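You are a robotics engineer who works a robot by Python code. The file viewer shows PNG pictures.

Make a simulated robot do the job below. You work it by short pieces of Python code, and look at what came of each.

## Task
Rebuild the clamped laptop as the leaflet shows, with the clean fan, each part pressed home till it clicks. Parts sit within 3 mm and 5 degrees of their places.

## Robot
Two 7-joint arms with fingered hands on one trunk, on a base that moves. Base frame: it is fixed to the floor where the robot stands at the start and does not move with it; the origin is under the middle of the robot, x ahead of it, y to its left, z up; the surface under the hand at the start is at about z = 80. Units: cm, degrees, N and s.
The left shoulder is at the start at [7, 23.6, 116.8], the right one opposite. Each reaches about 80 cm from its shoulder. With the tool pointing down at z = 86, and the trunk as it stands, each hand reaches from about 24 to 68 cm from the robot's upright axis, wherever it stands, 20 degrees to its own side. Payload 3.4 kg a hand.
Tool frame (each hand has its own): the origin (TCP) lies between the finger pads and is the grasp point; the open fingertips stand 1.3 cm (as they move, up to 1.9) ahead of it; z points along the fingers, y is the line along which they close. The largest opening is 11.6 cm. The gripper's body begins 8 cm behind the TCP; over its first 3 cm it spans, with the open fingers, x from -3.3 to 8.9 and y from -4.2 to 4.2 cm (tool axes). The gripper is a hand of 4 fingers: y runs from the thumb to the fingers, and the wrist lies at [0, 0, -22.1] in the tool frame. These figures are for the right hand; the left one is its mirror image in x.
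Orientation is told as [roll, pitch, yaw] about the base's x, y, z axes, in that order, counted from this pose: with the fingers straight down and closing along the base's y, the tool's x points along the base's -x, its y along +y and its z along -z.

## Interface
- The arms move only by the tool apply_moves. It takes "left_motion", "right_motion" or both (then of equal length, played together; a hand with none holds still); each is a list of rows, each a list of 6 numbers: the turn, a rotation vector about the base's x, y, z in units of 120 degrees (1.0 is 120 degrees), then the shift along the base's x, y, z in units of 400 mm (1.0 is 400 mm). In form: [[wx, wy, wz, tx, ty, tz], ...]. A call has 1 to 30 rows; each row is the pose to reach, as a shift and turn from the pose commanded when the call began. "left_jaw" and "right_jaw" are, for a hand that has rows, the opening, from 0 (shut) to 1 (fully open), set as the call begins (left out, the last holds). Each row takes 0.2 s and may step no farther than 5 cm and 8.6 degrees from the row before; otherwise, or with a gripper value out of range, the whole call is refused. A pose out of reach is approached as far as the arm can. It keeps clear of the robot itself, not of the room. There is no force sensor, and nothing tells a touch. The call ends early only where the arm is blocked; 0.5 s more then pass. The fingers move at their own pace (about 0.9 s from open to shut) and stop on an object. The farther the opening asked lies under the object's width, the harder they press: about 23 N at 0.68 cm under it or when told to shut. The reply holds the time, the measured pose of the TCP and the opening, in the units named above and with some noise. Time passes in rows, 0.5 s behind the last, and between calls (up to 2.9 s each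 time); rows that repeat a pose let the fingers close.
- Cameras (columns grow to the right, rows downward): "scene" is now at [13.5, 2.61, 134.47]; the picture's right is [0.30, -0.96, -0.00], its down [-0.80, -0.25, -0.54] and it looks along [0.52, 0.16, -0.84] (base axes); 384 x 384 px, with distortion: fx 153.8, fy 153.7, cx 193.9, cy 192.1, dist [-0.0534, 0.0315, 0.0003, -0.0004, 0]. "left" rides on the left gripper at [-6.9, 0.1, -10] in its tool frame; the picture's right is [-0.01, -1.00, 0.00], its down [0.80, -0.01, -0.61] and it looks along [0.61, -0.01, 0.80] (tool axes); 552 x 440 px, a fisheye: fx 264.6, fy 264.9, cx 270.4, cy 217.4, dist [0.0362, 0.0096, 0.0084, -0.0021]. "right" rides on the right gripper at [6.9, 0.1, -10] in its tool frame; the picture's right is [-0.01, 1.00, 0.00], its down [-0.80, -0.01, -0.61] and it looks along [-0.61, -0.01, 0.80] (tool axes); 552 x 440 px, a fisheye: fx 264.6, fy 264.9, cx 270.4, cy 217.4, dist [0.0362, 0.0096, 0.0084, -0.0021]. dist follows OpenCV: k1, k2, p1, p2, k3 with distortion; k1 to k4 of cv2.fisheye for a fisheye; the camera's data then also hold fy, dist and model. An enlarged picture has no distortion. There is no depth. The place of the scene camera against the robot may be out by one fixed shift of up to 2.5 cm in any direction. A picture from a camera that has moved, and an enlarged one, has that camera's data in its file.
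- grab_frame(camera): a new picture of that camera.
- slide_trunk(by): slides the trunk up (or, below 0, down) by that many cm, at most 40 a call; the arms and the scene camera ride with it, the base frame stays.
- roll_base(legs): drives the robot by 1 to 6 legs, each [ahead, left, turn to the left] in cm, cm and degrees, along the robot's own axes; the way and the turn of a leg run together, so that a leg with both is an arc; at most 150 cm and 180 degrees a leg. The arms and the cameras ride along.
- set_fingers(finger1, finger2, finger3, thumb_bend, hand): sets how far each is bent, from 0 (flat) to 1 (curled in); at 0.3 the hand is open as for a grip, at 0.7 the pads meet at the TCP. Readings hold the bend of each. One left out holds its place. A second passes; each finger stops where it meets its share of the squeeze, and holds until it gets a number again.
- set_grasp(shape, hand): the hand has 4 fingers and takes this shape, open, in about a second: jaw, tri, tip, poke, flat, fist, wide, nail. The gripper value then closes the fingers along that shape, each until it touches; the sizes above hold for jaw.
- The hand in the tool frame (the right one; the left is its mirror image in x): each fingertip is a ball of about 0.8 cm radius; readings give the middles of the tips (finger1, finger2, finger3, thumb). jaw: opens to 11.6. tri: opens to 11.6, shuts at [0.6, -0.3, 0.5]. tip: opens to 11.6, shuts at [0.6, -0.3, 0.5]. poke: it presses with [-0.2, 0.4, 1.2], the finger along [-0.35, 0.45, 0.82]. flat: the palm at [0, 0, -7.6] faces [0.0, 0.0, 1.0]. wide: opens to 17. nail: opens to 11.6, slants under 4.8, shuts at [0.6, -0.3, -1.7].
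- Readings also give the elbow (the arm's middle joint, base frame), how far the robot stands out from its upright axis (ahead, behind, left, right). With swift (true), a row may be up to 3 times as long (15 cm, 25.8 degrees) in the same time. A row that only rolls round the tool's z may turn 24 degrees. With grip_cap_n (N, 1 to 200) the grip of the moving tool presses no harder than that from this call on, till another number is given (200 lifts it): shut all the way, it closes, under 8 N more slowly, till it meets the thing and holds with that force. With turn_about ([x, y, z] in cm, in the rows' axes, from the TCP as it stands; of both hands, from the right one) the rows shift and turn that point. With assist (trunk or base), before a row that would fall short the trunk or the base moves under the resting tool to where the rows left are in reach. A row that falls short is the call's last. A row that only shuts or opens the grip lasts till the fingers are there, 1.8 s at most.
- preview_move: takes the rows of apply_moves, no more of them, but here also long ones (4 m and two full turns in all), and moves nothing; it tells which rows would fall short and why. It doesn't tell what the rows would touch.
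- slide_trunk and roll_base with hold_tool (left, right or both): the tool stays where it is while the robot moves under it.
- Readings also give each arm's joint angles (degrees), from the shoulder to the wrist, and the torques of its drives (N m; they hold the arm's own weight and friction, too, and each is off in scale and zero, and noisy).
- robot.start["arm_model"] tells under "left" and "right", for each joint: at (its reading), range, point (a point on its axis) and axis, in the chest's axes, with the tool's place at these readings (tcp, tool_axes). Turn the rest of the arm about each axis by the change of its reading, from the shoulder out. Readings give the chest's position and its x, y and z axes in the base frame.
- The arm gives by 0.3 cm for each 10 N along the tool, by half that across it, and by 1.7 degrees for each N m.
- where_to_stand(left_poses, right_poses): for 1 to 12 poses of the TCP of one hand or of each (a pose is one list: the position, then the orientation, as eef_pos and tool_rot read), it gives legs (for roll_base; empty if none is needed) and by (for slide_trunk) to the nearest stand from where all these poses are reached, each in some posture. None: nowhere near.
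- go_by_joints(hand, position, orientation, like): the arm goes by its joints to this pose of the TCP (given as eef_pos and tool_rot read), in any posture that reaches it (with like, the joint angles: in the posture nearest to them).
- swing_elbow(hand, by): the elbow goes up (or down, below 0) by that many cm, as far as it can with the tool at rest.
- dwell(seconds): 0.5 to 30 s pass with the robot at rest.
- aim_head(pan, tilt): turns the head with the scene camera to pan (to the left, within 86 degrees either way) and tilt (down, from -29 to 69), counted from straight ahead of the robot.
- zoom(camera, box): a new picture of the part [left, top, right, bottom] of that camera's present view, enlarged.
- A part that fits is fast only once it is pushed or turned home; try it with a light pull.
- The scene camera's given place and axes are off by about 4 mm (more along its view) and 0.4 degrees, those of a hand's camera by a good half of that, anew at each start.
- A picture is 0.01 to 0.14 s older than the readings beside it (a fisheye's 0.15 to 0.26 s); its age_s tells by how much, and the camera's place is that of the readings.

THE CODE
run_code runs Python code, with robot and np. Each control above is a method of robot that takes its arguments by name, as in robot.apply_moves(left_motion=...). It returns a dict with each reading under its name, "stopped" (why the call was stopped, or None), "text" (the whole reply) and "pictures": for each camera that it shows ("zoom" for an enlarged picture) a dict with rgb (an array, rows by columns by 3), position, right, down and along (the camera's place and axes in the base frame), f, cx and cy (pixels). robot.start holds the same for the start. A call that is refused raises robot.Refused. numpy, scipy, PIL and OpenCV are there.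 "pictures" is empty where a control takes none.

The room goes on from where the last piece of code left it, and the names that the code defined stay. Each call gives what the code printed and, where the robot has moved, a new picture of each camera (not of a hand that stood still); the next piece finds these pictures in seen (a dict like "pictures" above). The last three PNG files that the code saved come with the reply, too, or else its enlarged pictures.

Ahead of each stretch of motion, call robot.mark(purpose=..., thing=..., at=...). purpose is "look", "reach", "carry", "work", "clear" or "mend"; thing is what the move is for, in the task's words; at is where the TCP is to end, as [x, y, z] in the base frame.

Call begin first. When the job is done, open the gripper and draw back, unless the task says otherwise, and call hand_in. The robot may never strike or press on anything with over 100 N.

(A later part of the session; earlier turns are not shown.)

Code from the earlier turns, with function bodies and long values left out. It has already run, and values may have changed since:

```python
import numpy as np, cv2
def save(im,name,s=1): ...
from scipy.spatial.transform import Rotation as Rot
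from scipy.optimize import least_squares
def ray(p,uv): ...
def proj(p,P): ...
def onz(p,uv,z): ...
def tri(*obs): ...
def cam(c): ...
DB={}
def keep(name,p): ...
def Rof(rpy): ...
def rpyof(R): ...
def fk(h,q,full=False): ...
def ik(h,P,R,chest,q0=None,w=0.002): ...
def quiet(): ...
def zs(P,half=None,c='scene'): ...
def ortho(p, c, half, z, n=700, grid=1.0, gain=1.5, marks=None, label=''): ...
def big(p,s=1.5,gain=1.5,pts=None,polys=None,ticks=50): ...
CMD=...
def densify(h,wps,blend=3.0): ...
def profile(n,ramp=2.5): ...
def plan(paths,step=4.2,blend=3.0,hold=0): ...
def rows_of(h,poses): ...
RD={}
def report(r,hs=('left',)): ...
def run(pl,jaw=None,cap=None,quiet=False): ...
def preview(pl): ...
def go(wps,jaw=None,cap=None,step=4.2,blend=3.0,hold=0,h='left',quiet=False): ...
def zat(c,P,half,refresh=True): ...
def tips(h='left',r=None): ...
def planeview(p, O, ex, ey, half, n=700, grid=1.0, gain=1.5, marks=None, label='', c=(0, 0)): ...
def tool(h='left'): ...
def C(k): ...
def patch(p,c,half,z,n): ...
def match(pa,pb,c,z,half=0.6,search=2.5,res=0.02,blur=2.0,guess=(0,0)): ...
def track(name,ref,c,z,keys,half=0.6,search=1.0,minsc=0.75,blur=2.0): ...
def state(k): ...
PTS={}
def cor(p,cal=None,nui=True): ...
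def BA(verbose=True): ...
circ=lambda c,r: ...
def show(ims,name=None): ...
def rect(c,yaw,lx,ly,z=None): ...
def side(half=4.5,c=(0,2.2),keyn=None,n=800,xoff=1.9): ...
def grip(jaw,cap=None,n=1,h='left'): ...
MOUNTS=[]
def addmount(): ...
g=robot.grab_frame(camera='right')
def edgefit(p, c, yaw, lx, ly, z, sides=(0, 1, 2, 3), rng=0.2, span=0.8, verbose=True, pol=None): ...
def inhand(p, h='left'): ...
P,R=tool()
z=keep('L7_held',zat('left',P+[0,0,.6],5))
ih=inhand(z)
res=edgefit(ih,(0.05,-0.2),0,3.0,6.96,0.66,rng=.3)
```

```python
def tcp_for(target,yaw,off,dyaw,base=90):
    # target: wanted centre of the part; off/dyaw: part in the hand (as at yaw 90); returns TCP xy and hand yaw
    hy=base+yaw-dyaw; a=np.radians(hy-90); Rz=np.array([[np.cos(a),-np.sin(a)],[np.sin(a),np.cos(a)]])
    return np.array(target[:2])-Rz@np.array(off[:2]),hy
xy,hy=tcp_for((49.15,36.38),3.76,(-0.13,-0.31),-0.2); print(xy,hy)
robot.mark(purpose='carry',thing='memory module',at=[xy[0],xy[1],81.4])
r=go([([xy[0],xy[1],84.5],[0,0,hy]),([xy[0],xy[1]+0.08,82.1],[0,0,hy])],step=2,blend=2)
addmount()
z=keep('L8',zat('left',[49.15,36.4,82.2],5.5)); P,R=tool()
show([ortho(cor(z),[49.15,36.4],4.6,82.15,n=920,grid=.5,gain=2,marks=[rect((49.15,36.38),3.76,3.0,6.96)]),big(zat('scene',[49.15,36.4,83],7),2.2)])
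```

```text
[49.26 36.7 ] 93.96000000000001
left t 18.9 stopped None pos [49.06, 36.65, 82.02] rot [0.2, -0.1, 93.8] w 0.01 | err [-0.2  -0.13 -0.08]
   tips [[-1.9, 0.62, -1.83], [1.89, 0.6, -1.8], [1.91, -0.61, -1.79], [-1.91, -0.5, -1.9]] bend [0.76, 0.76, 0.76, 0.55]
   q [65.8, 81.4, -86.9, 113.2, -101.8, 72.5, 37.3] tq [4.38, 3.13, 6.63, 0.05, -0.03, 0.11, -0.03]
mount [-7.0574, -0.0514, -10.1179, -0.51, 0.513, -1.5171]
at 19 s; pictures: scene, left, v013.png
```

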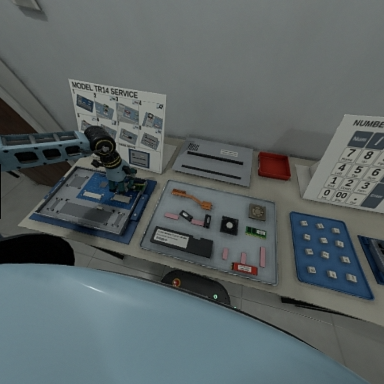

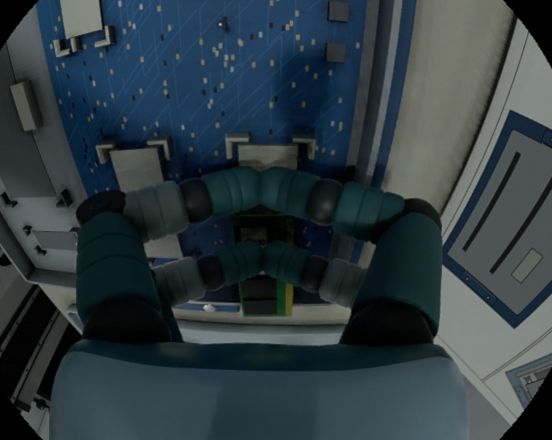

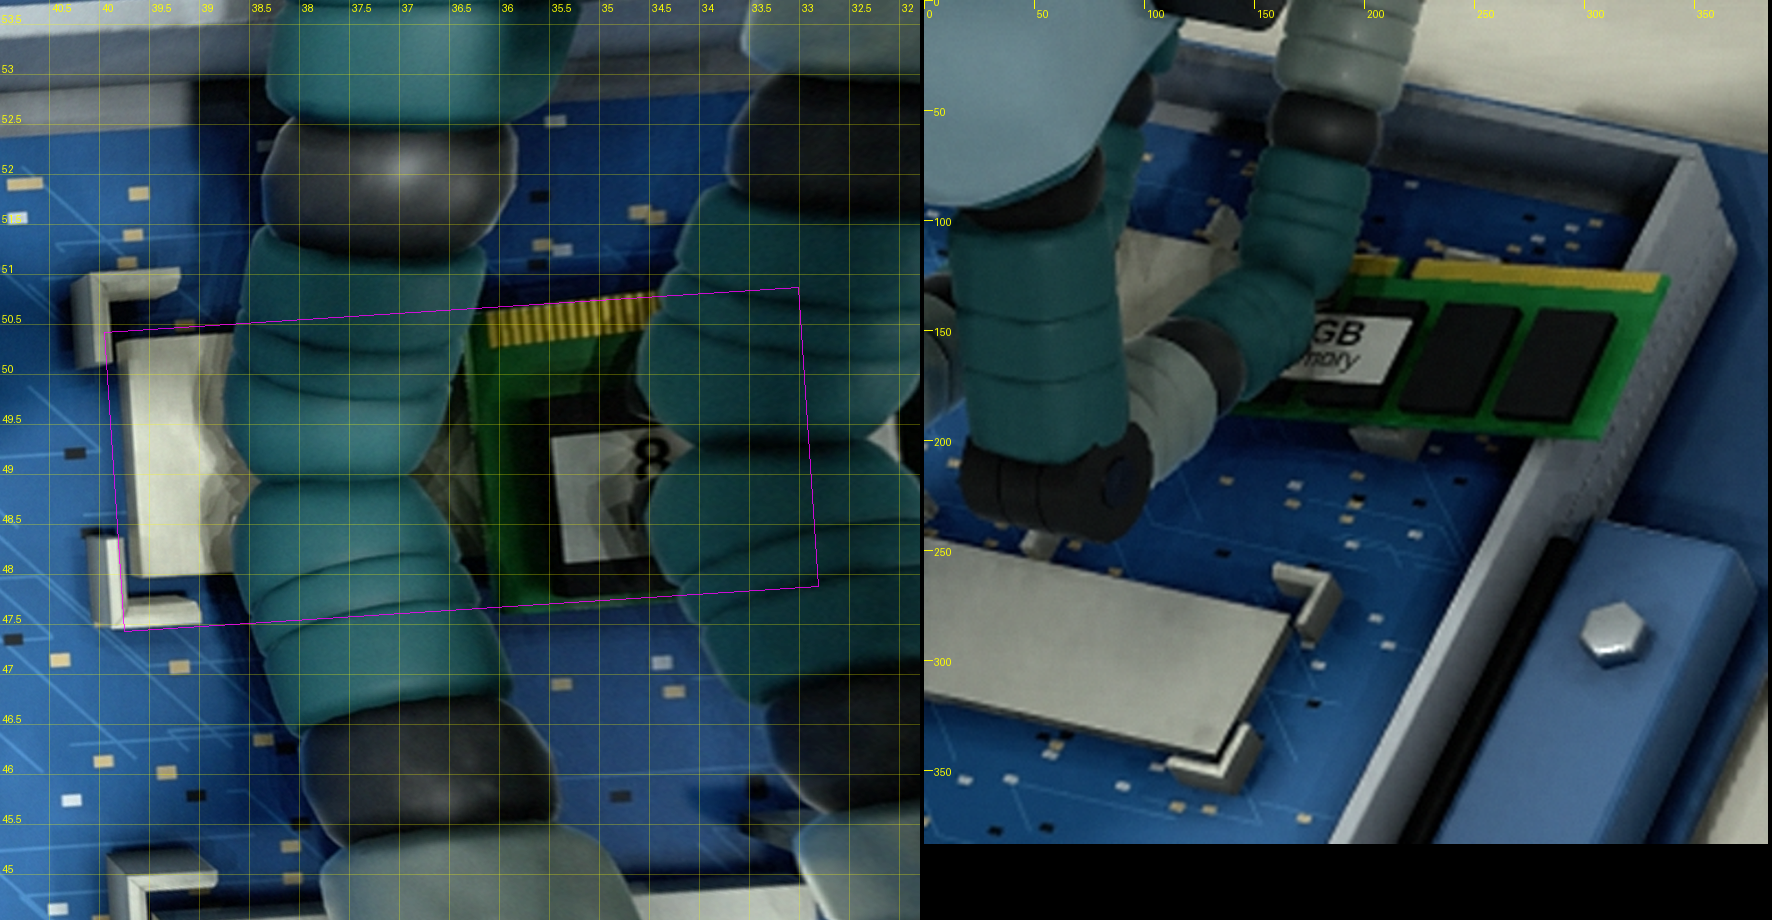

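```python
for k in('L5_ramA','L6_ramA','L7_held','L4_ramA'): DB[k]['cam']='left'
A,B,Cc=[inhand(DB[k]) for k in('L5_ramA','L6_ramA','L7_held')]
for nm,c,z,hf in (('label',(-0.55,1.2),0.92,.5),('gold L',(1.2,2.9),.66,.25),('gold R',(1.1,-.8),.66,.25),('corner near',(-1.5,3.1),.66,.2),('f near cam',(-1.4,1.0),.66,.3),('thumb',(1.1,1.2),.66,.3),('f2',(-1.4,-2.5),.66,.3),('f3',(1.1,-2.6),.66,.3)):
    print(nm,[ (np.round(match(A,X,c,z,hf,.3,res=.01)[0][:2]-c,3).tolist()) for X in (B,Cc)])
show([ortho(X,[0,0],3.9,0.66,n=650,grid=.5,gain=2.4) for X in (A,B,Cc)])
print(len(plan({'left':[(CMD['left'][0]+[0,4.7,-3],None),(CMD['left'][0]+[0,4.78,-5.4],None)]},2,2)['left']))
```

```text
label [[0.01, 0.013], [-0.04, 0.031]]
gold L [[0.007, -0.206], [-0.034, -0.005]]
gold R [[0.003, 0.001], [-0.036, 0.279]]
corner near [[0.006, -0.076], [-0.031, 0.07]]
f near cam [[0.008, -0.086], [-0.039, -0.104]]
thumb [[-0.021, 0.03], [-0.01, 0.271]]
f2 [[0.029, 0.065], [-0.2, 0.3]]
f3 [[0.001, -0.008], [-0.043, -0.282]]
6
at 19 s; pictures: v014.png
```

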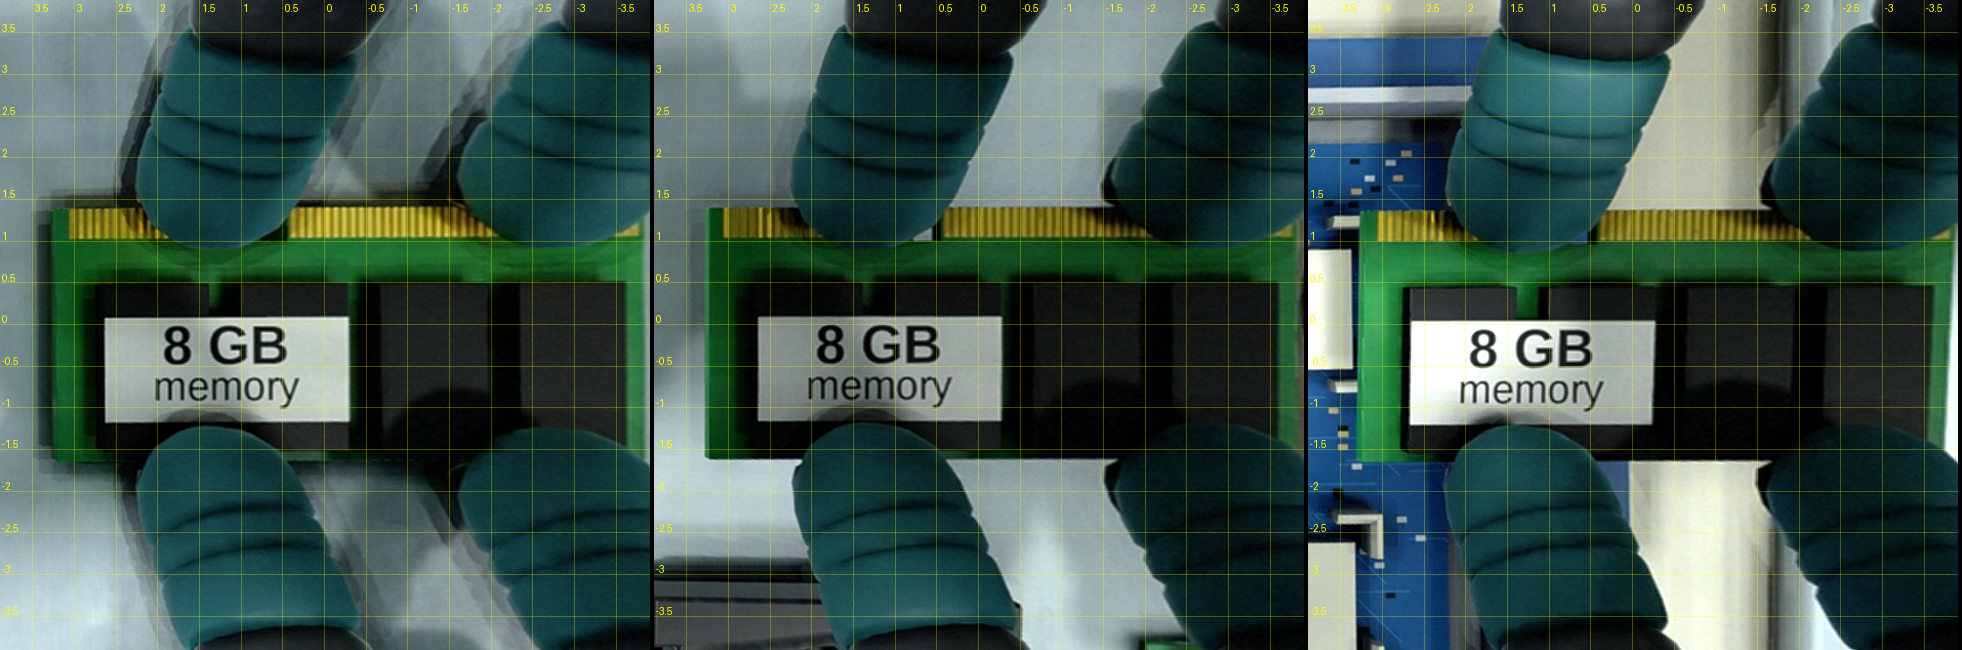

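```python
def Rx(a): return Rot.from_euler('x',a,degrees=True).as_matrix()
def Ry(a): return Rot.from_euler('y',a,degrees=True).as_matrix()
def Rz(a): return Rot.from_euler('z',a,degrees=True).as_matrix()
robot.mark(purpose='mend',thing='memory module',at=[49.2,34.0,84.2])
r=go([([49.26,36.5,84.0],None),([49.25,34.0,84.2],Rx(-9)@Rof([0,0,94.5]))],jaw=3.2,step=2,blend=1.5)
addmount()
z=keep('L9',zat('left',[49.2,33,82.6],5.5)); s=keep('S9',zat('scene',[49.2,33,82.6],7))
show([ortho(cor(z),[49.2,33],4.6,82.6,n=920,grid=.5,gain=2),big(s,2.2)])
```

```text
left t 20.6 stopped None pos [49.19, 34.1, 84.12] rot [0.5, 8.9, 94.5] w 3.19 | err [-0.06  0.1  -0.08]
   tips [[-1.88, 2.43, -1.76], [1.9, 2.41, -1.81], [1.88, -2.41, -1.67], [-1.85, -2.35, -1.8]] bend [0.63, 0.63, 0.63, 0.48]
   q [66.3, 83.3, -84.2, 114.1, -92.1, 70.2, 34.0] tq [4.21, 3.17, 6.96, 0.01, 0.02, -0.08, -0.05]
mount [-6.7631, 0.1411, -10.1983, -0.5089, 0.5108, -1.517]
at 21 s; pictures: scene, left, v015.png
```

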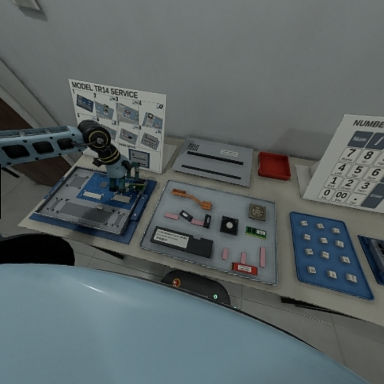

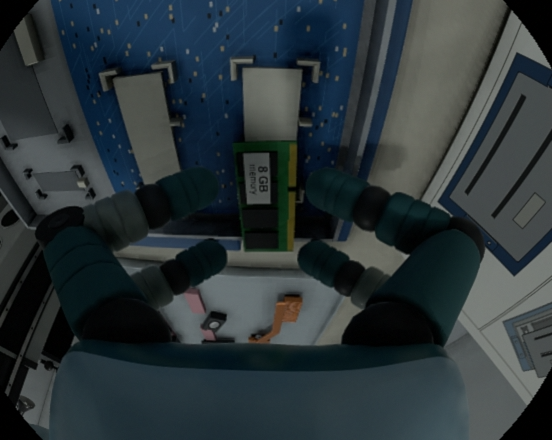

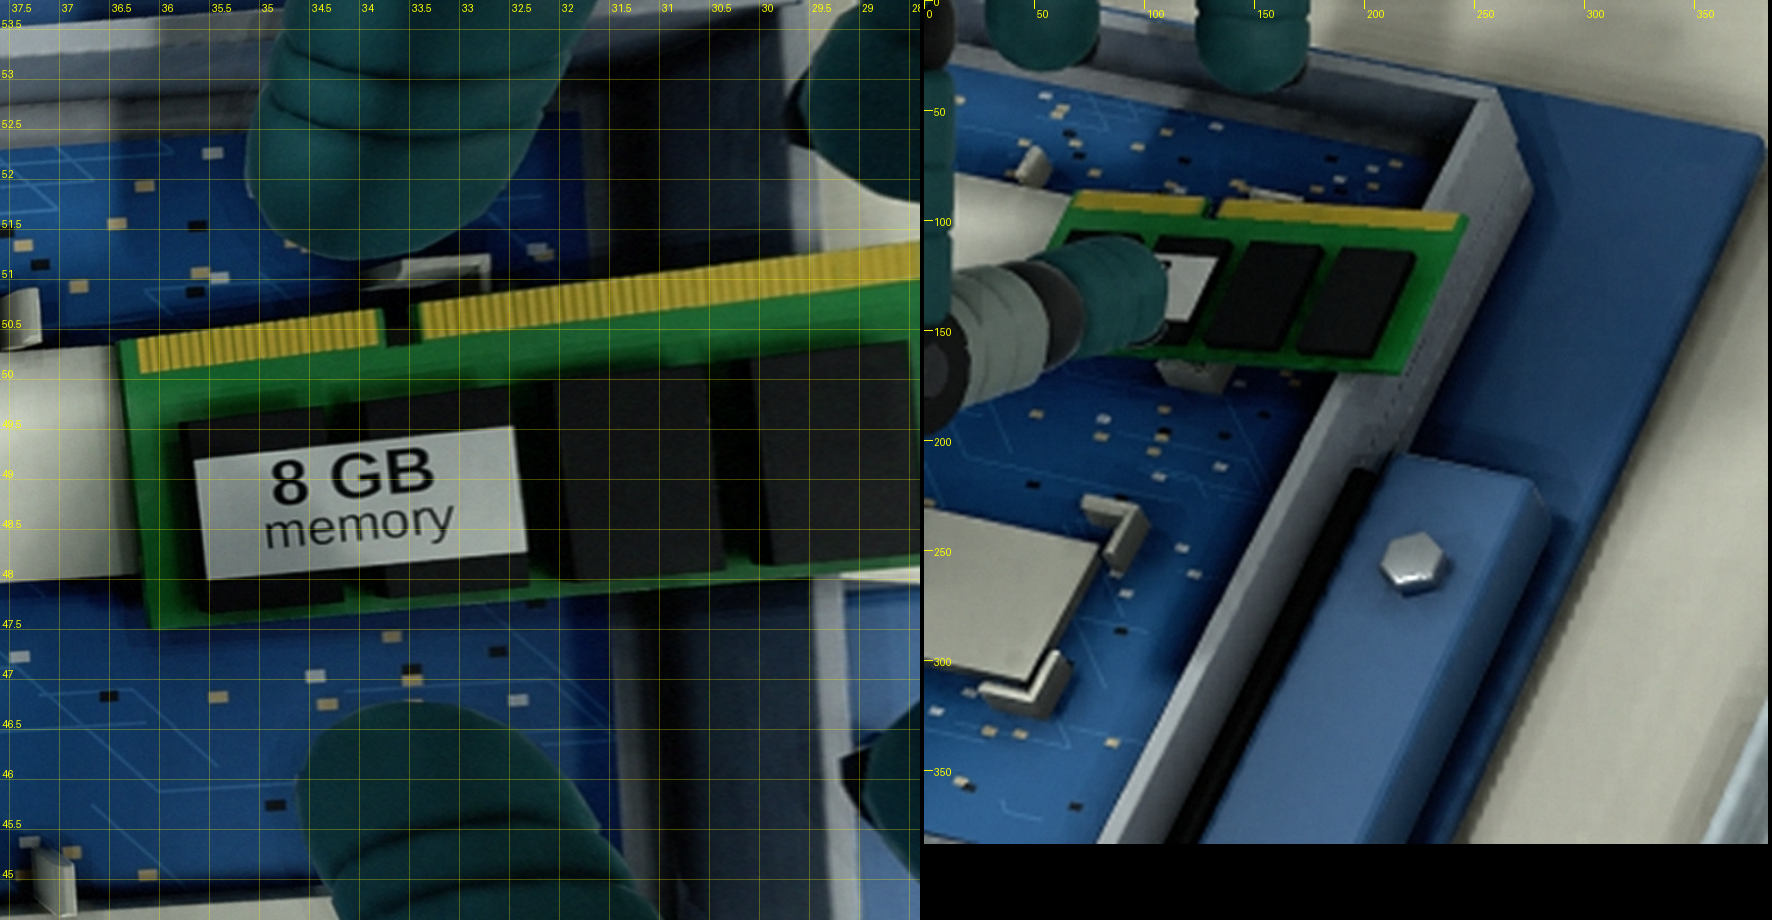

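```python
z=keep('L9b',zat('left',[49.2,32.9,82.6],4.0))
show([big(z,2.0,2.2,ticks=25)])
```

```text
at 21 s; pictures: v016.png
```

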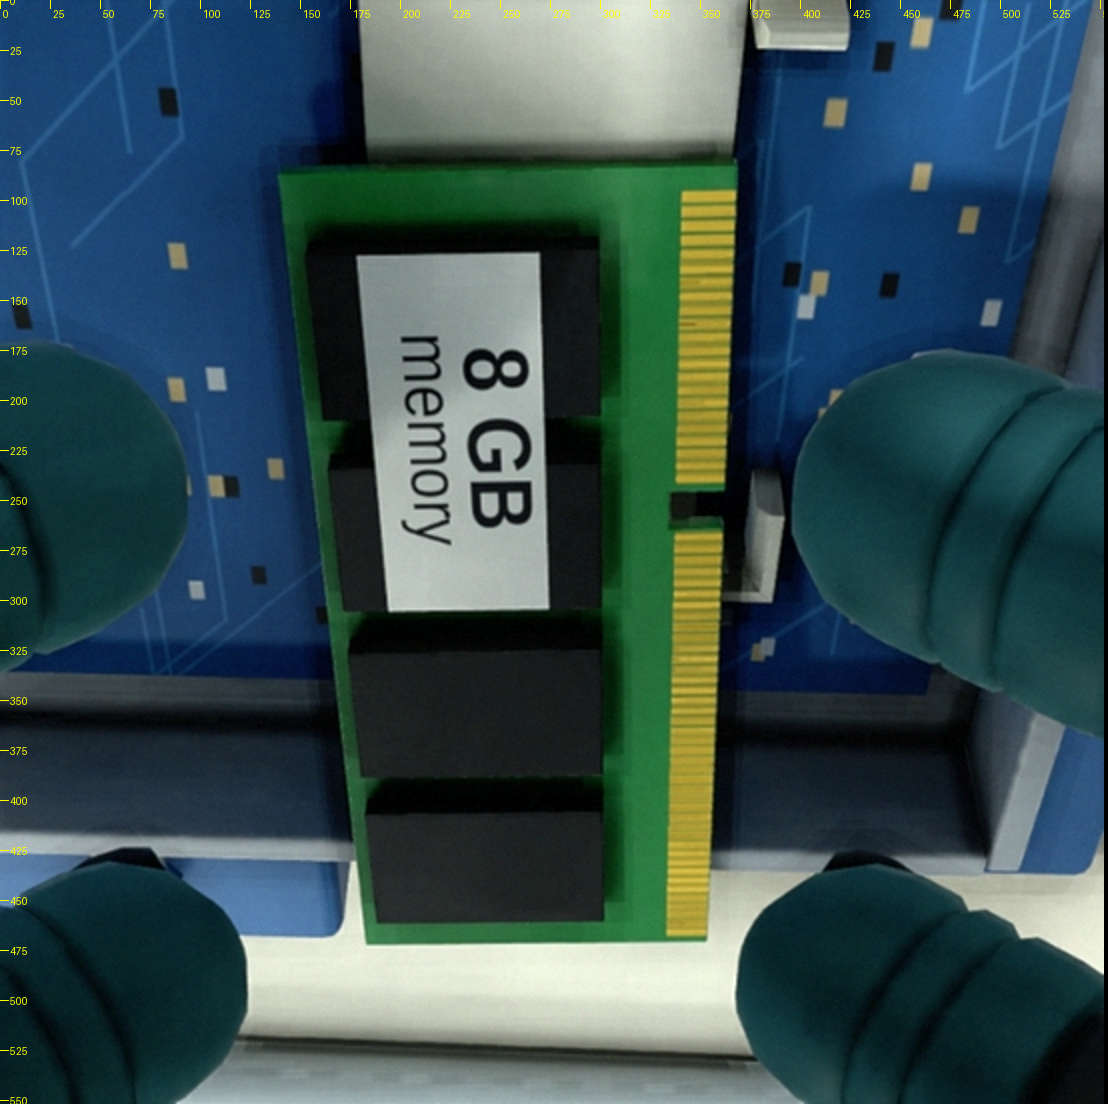

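```python
def lift(p,xy,z0,z1): return onz(p,proj(p,[xy[0],xy[1],z0])[0],z1)
def fitpose(model,obs,x0,prior=None):
    # obs: list of (picture, index, uv); x0: [x,y,z,rx,ry,rz]
    def res(x):
        R=Rot.from_euler('xyz',x[3:],degrees=True).as_matrix(); o=[]
        for p,i,uv in obs:
            X=R@model[i]+x[:3]; a,d=ray(p,uv); w=X-a; o.append((w-d*(w@d))/0.02)
        if prior is not None: o.append((x-np.array(x0))/np.array(prior))
        return np.concatenate(o)
    s=least_squares(res,x0); sd=np.sqrt(np.diag(np.linalg.inv(s.jac.T@s.jac)))
    print('pose',s.x,'+-',sd,'rms mm %.2f'%(np.sqrt(np.mean(s.fun**2))*0.2)); return s.x
p=C('L2_ramA'); lab=[lift(p,q,80.27,80.53) for q in((51.95,-2.16),(52.09,-5.03),(50.87,-5.10),(50.73,-2.23))]
lab=[Rz(-2.8)@(q-[51.9,-5.15,80.27]) for q in lab]; print(np.array(lab))
RAM=np.array([[1.5,3.48,0],[1.5,-3.48,0],[-1.5,-3.48,0],[-1.5,3.48,0]]+lab)
p=C('L9b'); px=np.array([(737,176),(706,940),(367,944),(279,186),(540,253),(549,609),(388,611),(357,255)])/2-.25
xA=fitpose(RAM,[(p,i,px[i]) for i in range(8)],[49.2,32.9,82.6,-9,0,5])
for uv in((100,833),(100,856),(900,846),(900,868)): print(onz(p,np.array(uv)/2,82.85))
print(tri((p,np.array((1020,868))/2),(C('S9'),np.array((1492-924,90))/2.2)))
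```

```text
[[ 0.2   3.04  0.26]
 [ 0.2   0.21  0.26]
 [-1.    0.2   0.26]
 [-1.    3.03  0.26]]
pose [49.34 32.54 82.76 -9.53 -0.02  6.37] +- [0.01 0.04 0.05 0.45 0.63 0.2 ] rms mm 0.13
[45.86 29.67 82.85]
[45.83 29.35 82.85]
[52.83 30.16 82.85]
[52.9  29.86 82.85]
(array([53.67, 30.38, 83.13]), [0.12, 0.12])
at 21 s; pictures: none, as the robot has not moved
```

```python
Rr=Rot.from_euler('xyz',xA[3:],degrees=True).as_matrix()
Pg=xA[:3]+Rr@np.array([0.05,0.8,-0.85]); Rg=Rr@Rof([0,0,90]); print(Pg,rpyof(Rg))
robot.mark(purpose='mend',thing='memory module',at=Pg.tolist())
r=go([(Pg+Rr@np.array([0,0,1.2])+[0.05,0,0],Rg),(Pg+[0.05,0,0.02],Rg)],step=1.0)
p=zat('left',xA[:3],4.3); ih=inhand(p)
show([ortho(ih,[0,-.5],4.5,0.85,n=800,grid=.5,gain=2.2,marks=[rect((0,-.8),0,3,6.96)]),big(zat('scene',[49.2,33,82.6],7),2.1)])
```

```text
[49.32 33.19 81.79] [-0.02  9.53 96.37]
left t 21.8 stopped None pos [49.37, 33.05, 81.81] rot [0.0, 9.3, 96.2] w 3.19 | err [ 0.   -0.14  0.  ]
   tips [[-1.88, 2.43, -1.76], [1.9, 2.41, -1.81], [1.88, -2.41, -1.67], [-1.85, -2.35, -1.8]] bend [0.63, 0.63, 0.63, 0.48]
   q [66.7, 81.4, -89.1, 113.1, -94.5, 65.3, 37.1] tq [5.05, 2.97, 6.25, 0.43, -0.04, -0.11, 0.0]
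at 22 s; pictures: scene, left, v017.png
```

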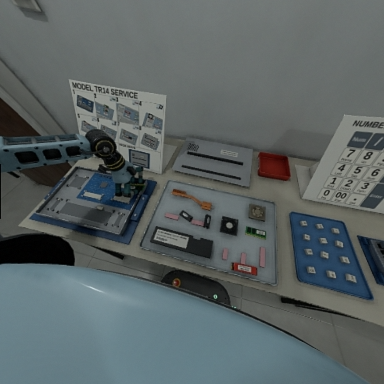

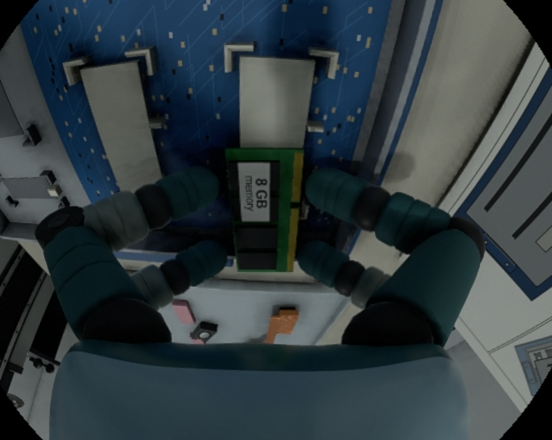

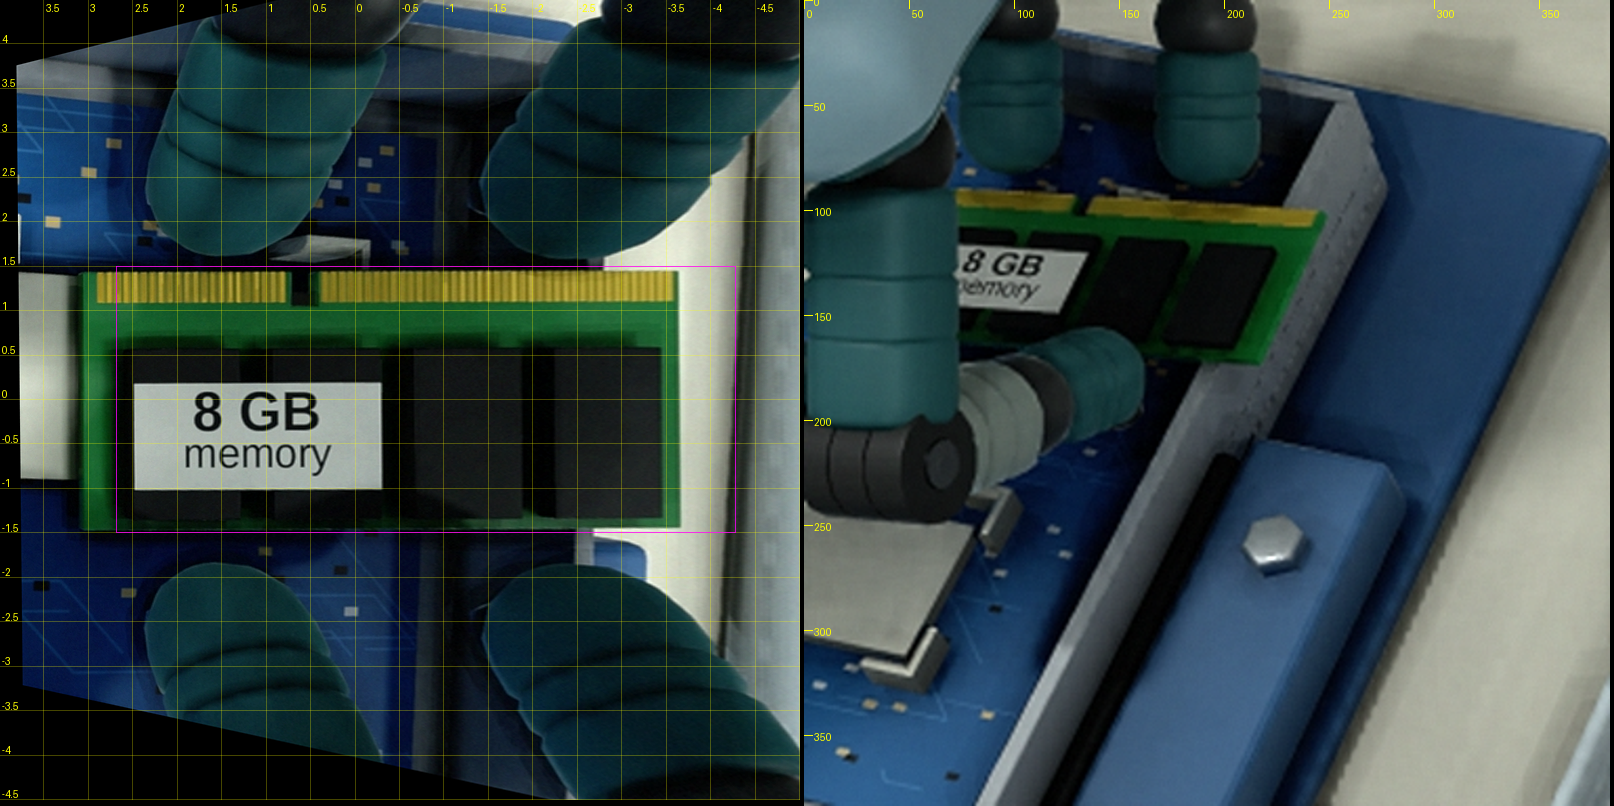

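```python
print(p['age_s'],p['position']); g=robot.grab_frame(camera='left'); print(g['text'],g['taken'])
p2=zat('left',xA[:3],4.3); print(p2['age_s'],p2['position'])
print(match(inhand(p),inhand(p2),(-.4,1.1),.9,.5,.5,res=.01))
for k in ('L2_ramA','L3_ramA','L7_s1','L7_held','L9','L9b'): print(k,DB[k]['age_s'],DB[k]['position'])
print(match(C('L9'),C('L9b'),(48.7,34.2),82.8,.5,.5,res=.01))
show([ortho(inhand(p2),[0,-.5],4.5,0.85,n=800,grid=.5,gain=2.2,marks=[rect((0,-.8),0,3,6.96)])])
```

```text
0.226 [48.19 41.62 90.72]
taken 
0.226 [48.19 41.62 90.72]
(array([-0.4,  1.1,  0.9]), 0.9939586520195007)
L2_ramA 0.227 [51.89  1.75 98.16]
L3_ramA 0.254 [51.58  1.71 91.86]
L7_s1 0.235 [48.67 38.95 97.65]
L7_held 0.235 [48.67 38.95 97.65]
L9 0.232 [48.49 42.33 93.15]
L9b 0.232 [48.49 42.33 93.15]
(array([48.7, 34.2, 82.8]), 0.9927974343299866)
at 22 s; pictures: v018.png
```

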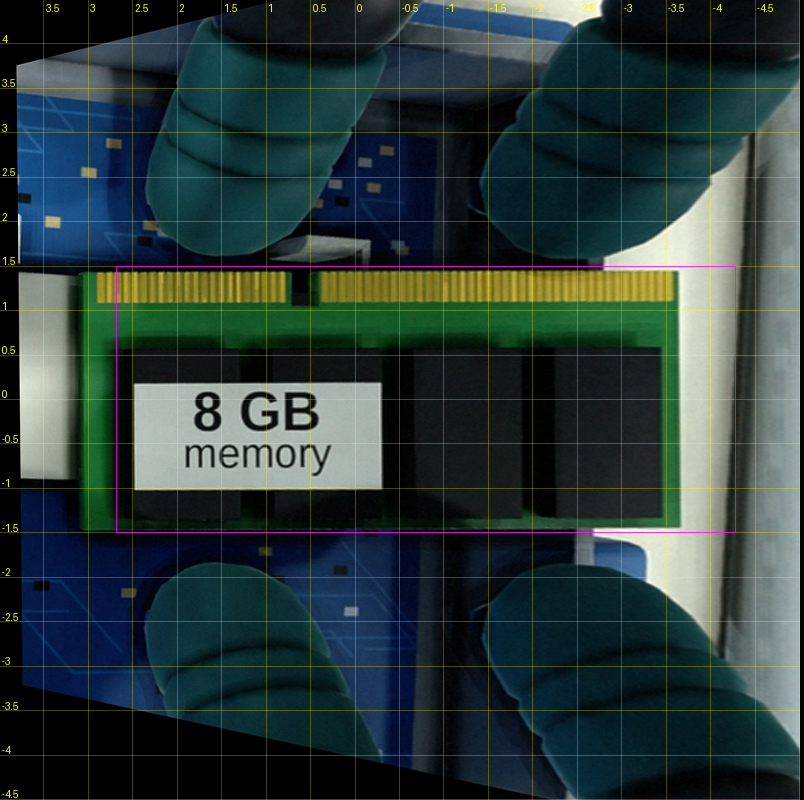

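```python
pf=cam('left'); pf['cam']='left'
pw=robot.zoom(camera='left',box=[120,0,420,300])['pictures']['zoom']; pw['cam']='left'; keep('L10w',pw); keep('L10',p2)
ref=C('L7_s1'); ref2=C('L7_s2')
for nm,pp in (('L10w',C('L10w')),('L9',C('L9'))):
  for c,rf in (((51.6,37.9),ref),((51.5,39.7),ref),((46.6,39.0),ref),((46.9,37.6),ref),((45.8,40),ref2),((51.6,36),ref)):
    X,sc=match(rf,pp,c,81.7,.5,.8); print(nm,c,X[:2]-c,round(sc,2))
show([big(p2,2.0,2.2,ticks=25)])
```

```text
L10w (51.6, 37.9) [-0.04 -0.  ] 0.96
L10w (51.5, 39.7) [-0.03 -0.03] 0.95
L10w (46.6, 39.0) [ 0.03 -0.02] 0.94
L10w (46.9, 37.6) [0.03 0.01] 0.64
L10w (45.8, 40) [ 0.06 -0.04] 0.97
L10w (51.6, 36) [-0.03  0.03] 0.55
L9 (51.6, 37.9) [ 0.1  -0.27] 0.87
L9 (51.5, 39.7) [ 0.48 -0.8 ] 0.0
L9 (46.6, 39.0) [ 0.68 -0.8 ] 0.0
L9 (46.9, 37.6) [ 0.05 -0.25] 0.9
L9 (45.8, 40) [0.78 0.25] 0.07
L9 (51.6, 36) [ 0.12 -0.29] 0.68
at 22 s; pictures: v019.png
```

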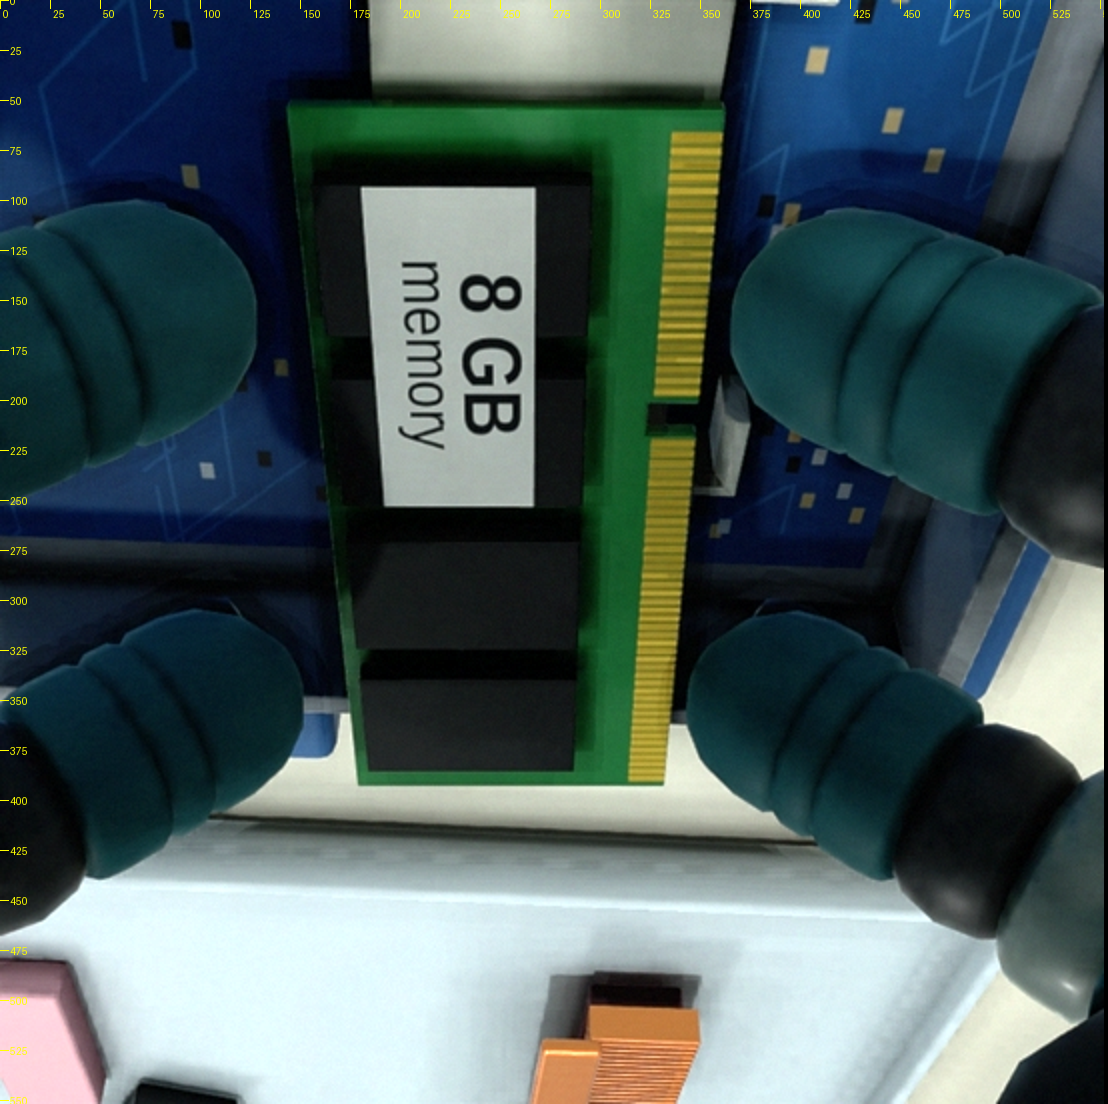

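```python
px=np.array([(723,119),(664,785),(358,785),(289,120),(536,188),(534,507),(384,506),(361,187)])/2-.25
pp=C('L10'); xA2=fitpose(RAM,[(pp,i,px[i]) for i in range(8)],xA)
ih=inhand(p2); xh=fitpose(RAM,[(ih,i,px[i]) for i in range(8)],[0,-.5,.5,0,0,0])
P,R=tool(); print(R.T@(pf['position']-P), RD['left_eef_pos'],CMD['left'][0])
print(np.round(MOUNTS,3))
```

```text
pose [49.3  32.68 82.48 -9.19  0.12  6.52] +- [0.01 0.04 0.04 0.39 0.57 0.19] rms mm 0.13
pose [-0.01 -0.64  0.44  0.1   0.08  0.22] +- [0.01 0.03 0.05 0.39 0.59 0.14] rms mm 0.13
[ -7.09   0.25 -10.19] [49.37, 33.05, 81.81] [49.37 33.19 81.81]
[[ -6.91   0.21 -10.09  -0.51   0.51  -1.52]
 [ -7.13   0.24 -10.    -0.51   0.51  -1.52]
 [ -7.06  -0.05 -10.12  -0.51   0.51  -1.52]
 [ -6.76   0.14 -10.2   -0.51   0.51  -1.52]]
at 22 s; pictures: none, as the robot has not moved
```

```python
def rampose(p,x0,verbose=True,frame=None):
    # automatic fit of a memory module from edges: PCB top (3 sides) and label
    x=np.array(x0,float)
    for it in range(3):
        x=edgepose([p],RAMEDGES,x,rng=[.25,.12,.06][it],verbose=verbose and it==2)
    return x
def edgepose(ps,edges,x0,rng=.15,verbose=True,prior=(1,1,1,10,10,10),xp=None):
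    # edges: (A,B,polarity) in the part's frame; polarity +1: brighter on the left of A->B seen from above (inside), 0: any colour step
    x0=np.array(x0,float); xp=x0 if xp is None else np.array(xp,float); R=Rot.from_euler('xyz',x0[3:],degrees=True).as_matrix(); M=[];Dv=[];O=[]
    for p in ps:
        g=cv2.GaussianBlur(np.ascontiguousarray(p['rgb']).astype(np.float32),(0,0),0.8)
        for A,B,pol in edges:
            A=np.array(A,float);B=np.array(B,float); L=np.linalg.norm(B-A); t=(B-A)/L; n=np.cross([0,0,1.],t); n/=np.linalg.norm(n)
            m=max(3,int(L/0.12)); Q=A+np.linspace(0,1,m)[:,None]*(B-A); ds=np.arange(-rng,rng+1e-9,.004)
            W=(Q[:,None,:]+ds[None,:,None]*n).reshape(-1,3)@R.T+x0[:3]
            uv=proj(p,W).reshape(m,len(ds),2).astype(np.float32); V=cv2.remap(g,uv[...,0],uv[...,1],cv2.INTER_LINEAR)
            V=cv2.GaussianBlur(V,(0,0),sigmaX=2.5,sigmaY=0.8); Gd=np.gradient(V,axis=1)
            G=np.linalg.norm(Gd,axis=2) if np.isscalar(pol) and pol==0 else (Gd@np.array(pol,float) if not np.isscalar(pol) else pol*Gd.sum(2))
            for i in range(m):
                j=np.argmax(G[i])
                if 0<j<len(ds)-1 and G[i,j]>0.15:
                    o,d=ray(p,uv[i,j].astype(float)); M.append(np.r_[Q[i],t]);Dv.append(d);O.append(o)
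    M,Dv,O=map(np.array,(M,Dv,O))
    def e(x):
        R=Rot.from_euler('xyz',x[3:],degrees=True).as_matrix(); Qw=M[:,:3]@R.T+x[:3]; tw=M[:,3:]@R.T; nn=np.cross(tw,Dv); nn/=np.linalg.norm(nn,axis=1)[:,None]
        return np.sum((Qw-O)*nn,1)
    s=least_squares(lambda x:np.r_[e(x)/0.015,(x-xp)/np.array(prior)*3],x0,loss='soft_l1'); ee=e(s.x)
    if verbose: print('pose',s.x,'n',len(ee),'median mm %.2f'%(10*np.median(np.abs(ee))),'inl %.2f'%np.mean(np.abs(ee)<.03))
    return s.x
lx0,lx1,ly0,ly1,lz=-1.0,0.2,0.205,3.035,.26
gold=(1,.6,-1)
RAMEDGES=[((lx1,ly0+.1,lz),(lx1,ly1-.1,lz),1),((lx1-.1,ly1,lz),(lx0+.1,ly1,lz),1),((lx0,ly1-.1,lz),(lx0,ly0+.1,lz),1),((lx0+.1,ly0,lz),(lx1-.1,ly0,lz),1),
 ((1.15,3.3,0),(1.15,1.3,0),gold),((1.15,.7,0),(1.15,-3.3,0),gold),((1.5,-3.3,0),(1.5,.7,0),gold),((1.5,1.3,0),(1.5,3.3,0),gold),((-1.3,-3.48,0),(1.0,-3.48,0),(-1,1,-.3))]
print('check on old pictures'); rampose(inhand(p2),xh); rampose(inhand(DB['L5_ramA']),[-.1,-.3,.66,0,0,0]); rampose(inhand(DB['L6_ramA']),[-.1,-.3,.66,0,0,0]); rampose(inhand(DB['L7_held']),[-.1,-.3,.66,0,0,0])
r=go([(CMD['left'][0]+Rr@np.array([0,0,-.23]),None)],step=.3,hold=1)
p=zat('left',xA[:3],4.3); xh=rampose(inhand(p),[0,-.7,.8,0,0,0])
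```

```text
check on old pictures
pose [-0.01 -0.56  0.53  0.3   0.33  0.13] n 175 median mm 0.04 inl 1.00
pose [-0.11 -0.23  0.75 -0.2   0.4   0.15] n 137 median mm 0.04 inl 0.98
pose [-0.11 -0.25  0.71 -0.36  0.52 -0.08] n 134 median mm 0.04 inl 0.96
pose [-0.15 -0.25  0.69 -0.46 -1.92 -0.04] n 133 median mm 0.05 inl 0.96
left t 22.5 stopped None pos [49.29, 33.07, 81.63] rot [-0.1, 9.3, 96.2] w 3.19 | err [-0.08 -0.08  0.05]
   tips [[-1.88, 2.43, -1.76], [1.9, 2.41, -1.81], [1.88, -2.41, -1.67], [-1.85, -2.35, -1.8]] bend [0.63, 0.63, 0.63, 0.48]
   q [66.5, 81.1, -89.3, 112.9, -94.8, 65.0, 37.2] tq [4.08, 3.49, 6.61, 0.59, -0.11, -0.14, 0.03]
pose [-0.06 -0.54  0.9   0.27  0.45  0.14] n 175 median mm 0.04 inl 1.00
at 22 s; pictures: scene, 160_zoom.png
```

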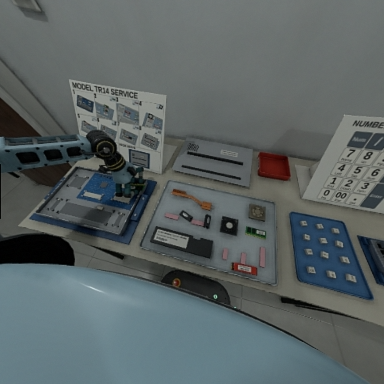

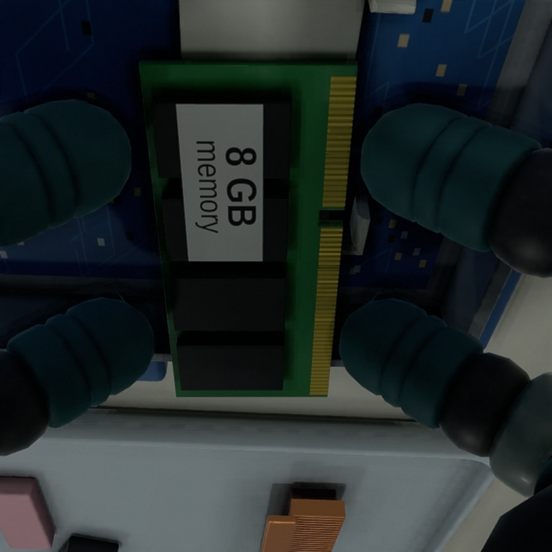

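```python
r=grip(0,cap=5,n=2)
p=keep('L11',zat('left',xA[:3],4.3)); xh=rampose(inhand(p),xh)
show([big(p,1.6,2.2),big(zat('scene',[49.2,33,82.6],7),2.1)])
```

```text
left t 23.7 stopped None pos [49.16, 33.01, 81.67] rot [-0.1, 9.3, 96.2] w 2.19 | err [-0.21 -0.14  0.09]
   tips [[-1.88, 1.8, -1.86], [1.96, 1.86, -1.88], [1.92, -1.74, -1.84], [-1.87, -1.83, -1.94]] bend [0.69, 0.69, 0.69, 0.48]
   q [66.6, 81.2, -89.2, 113.1, -94.8, 65.1, 37.2] tq [4.39, 2.22, 5.58, -0.07, -0.03, -0.01, 0.08]
pose [-0.1  -0.54  0.94  0.2   0.7  -0.37] n 134 median mm 0.04 inl 0.95
at 24 s; pictures: scene, left, v020.png
```

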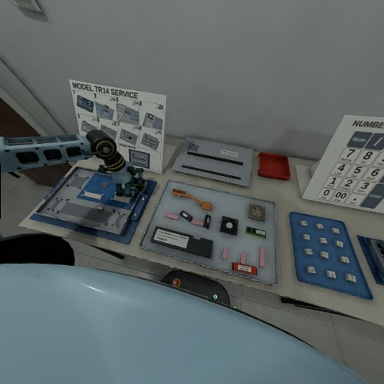

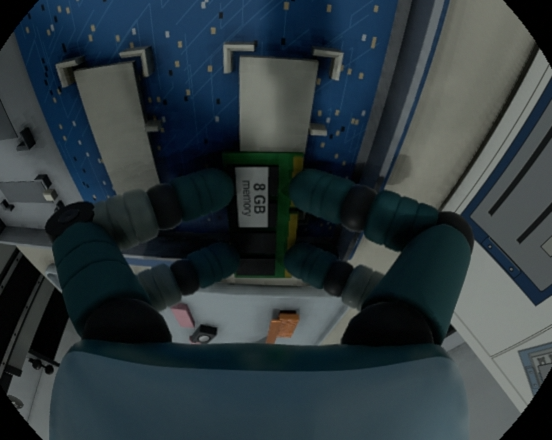

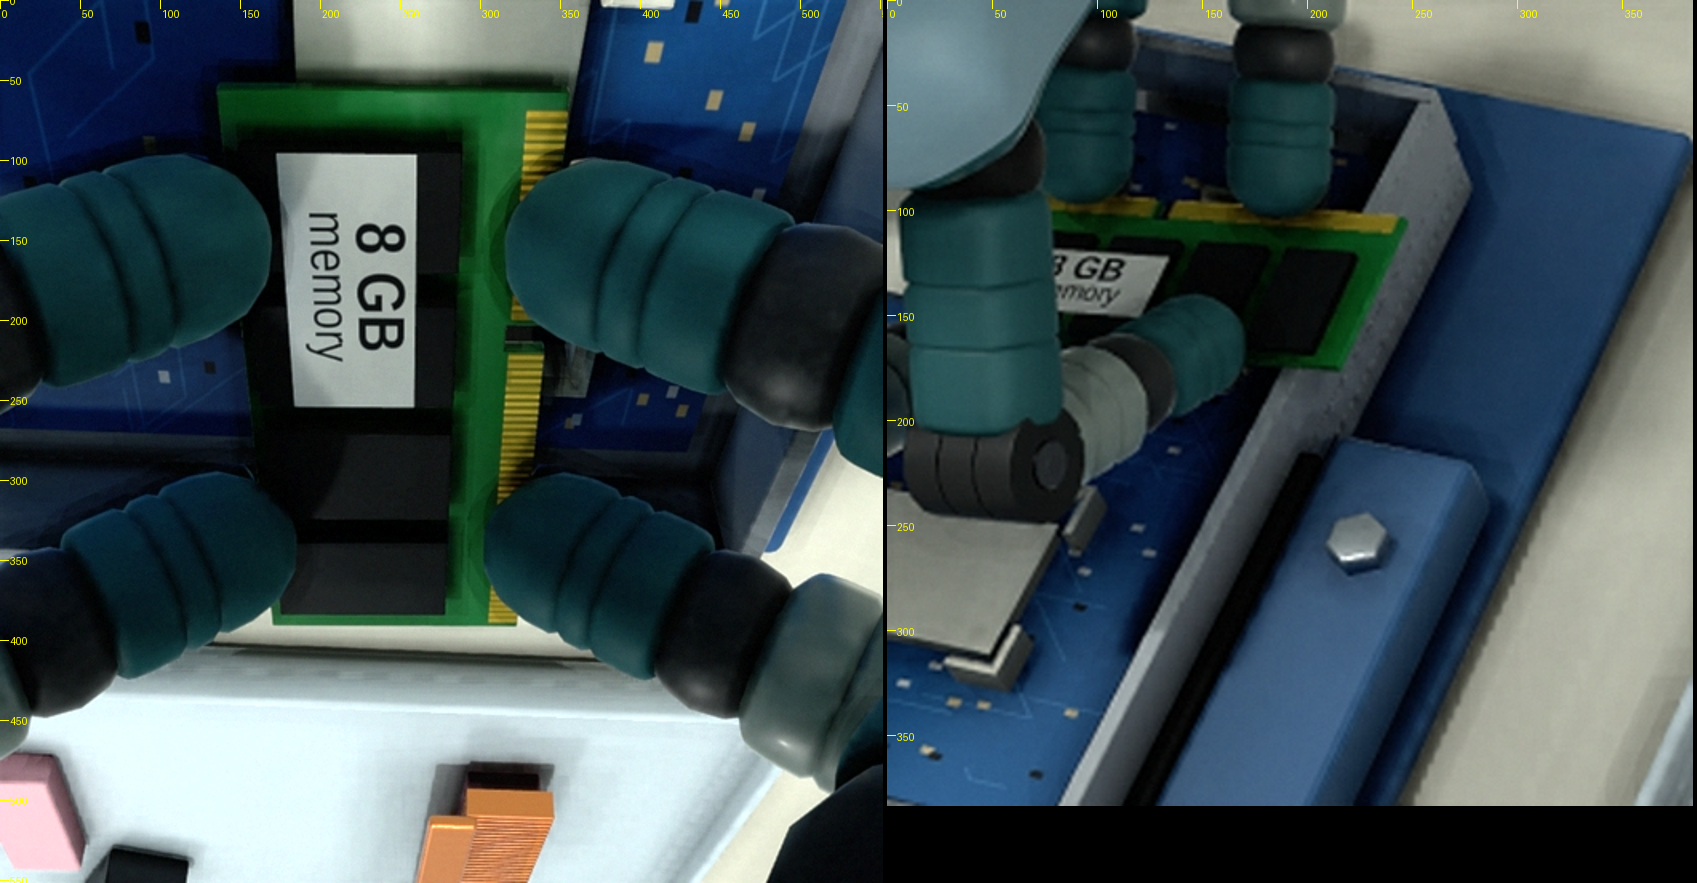

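```python
def hand_for(part,xh):
    # part: wanted pose [x,y,z,rx,ry,rz]; xh: pose in the hand (yaw-90 level frame); returns TCP, R
    Rp=Rot.from_euler('xyz',part[3:],degrees=True).as_matrix(); Rh=Rot.from_euler('xyz',xh[3:],degrees=True).as_matrix()
    Rw=Rp@Rh.T; return np.array(part[:3])-Rw@np.array(xh[:3]),Rw@Rof([0,0,90])
xh0=np.array([-.1,-.54,.85,0,0,-.37]); bias=np.array([0.1,0.1,0])
w=[hand_for(q,xh0) for q in([49.3,32.7,83.3,-9.3,0,6],[49.2,34.6,83.2,-6,0,4.5],[49.15,36.38,82.6,0,0,3.76])]
w=[(P+bias,R) for P,R in w]
robot.mark(purpose='mend',thing='memory module',at=w[-1][0].tolist())
r=go(w,step=1.6,blend=.6,hold=1)
p=keep('L12',zat('left',[49.15,36.4,82.4],4.6)); xh=rampose(inhand(p),xh0); xw=rampose(cor(p),[49.15,36.38,82.6,0,0,3.76])
show([ortho(cor(p),[49.15,36.4],4.6,82.2,n=920,grid=.5,gain=2,marks=[rect((49.15,36.38),3.76,3.0,6.96)]),big(zat('scene',[49.15,36.4,83],7),2.2)])
```

```text
left t 25.6 stopped None pos [49.34, 36.95, 81.85] rot [0.1, 0.1, 94.0] w 0.02 | err [ 0.03 -0.08  0.1 ]
   tips [[-1.94, 0.7, -1.61], [1.91, 0.62, -1.82], [1.91, -0.83, -1.75], [-1.88, -0.6, -1.71]] bend [0.75, 0.76, 0.75, 0.55]
   q [67.1, 81.1, -88.9, 112.1, -101.7, 71.4, 36.9] tq [3.93, 2.73, 5.59, -0.11, -0.18, -0.01, 0.05]
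pose [-0.06  0.61  2.02  8.46 24.61  1.4 ] n 70 median mm 0.13 inl 0.73
pose [49.07 37.32 83.53  6.76 25.59  4.89] n 67 median mm 0.18 inl 0.75
at 26 s; pictures: scene, left, v021.png
```

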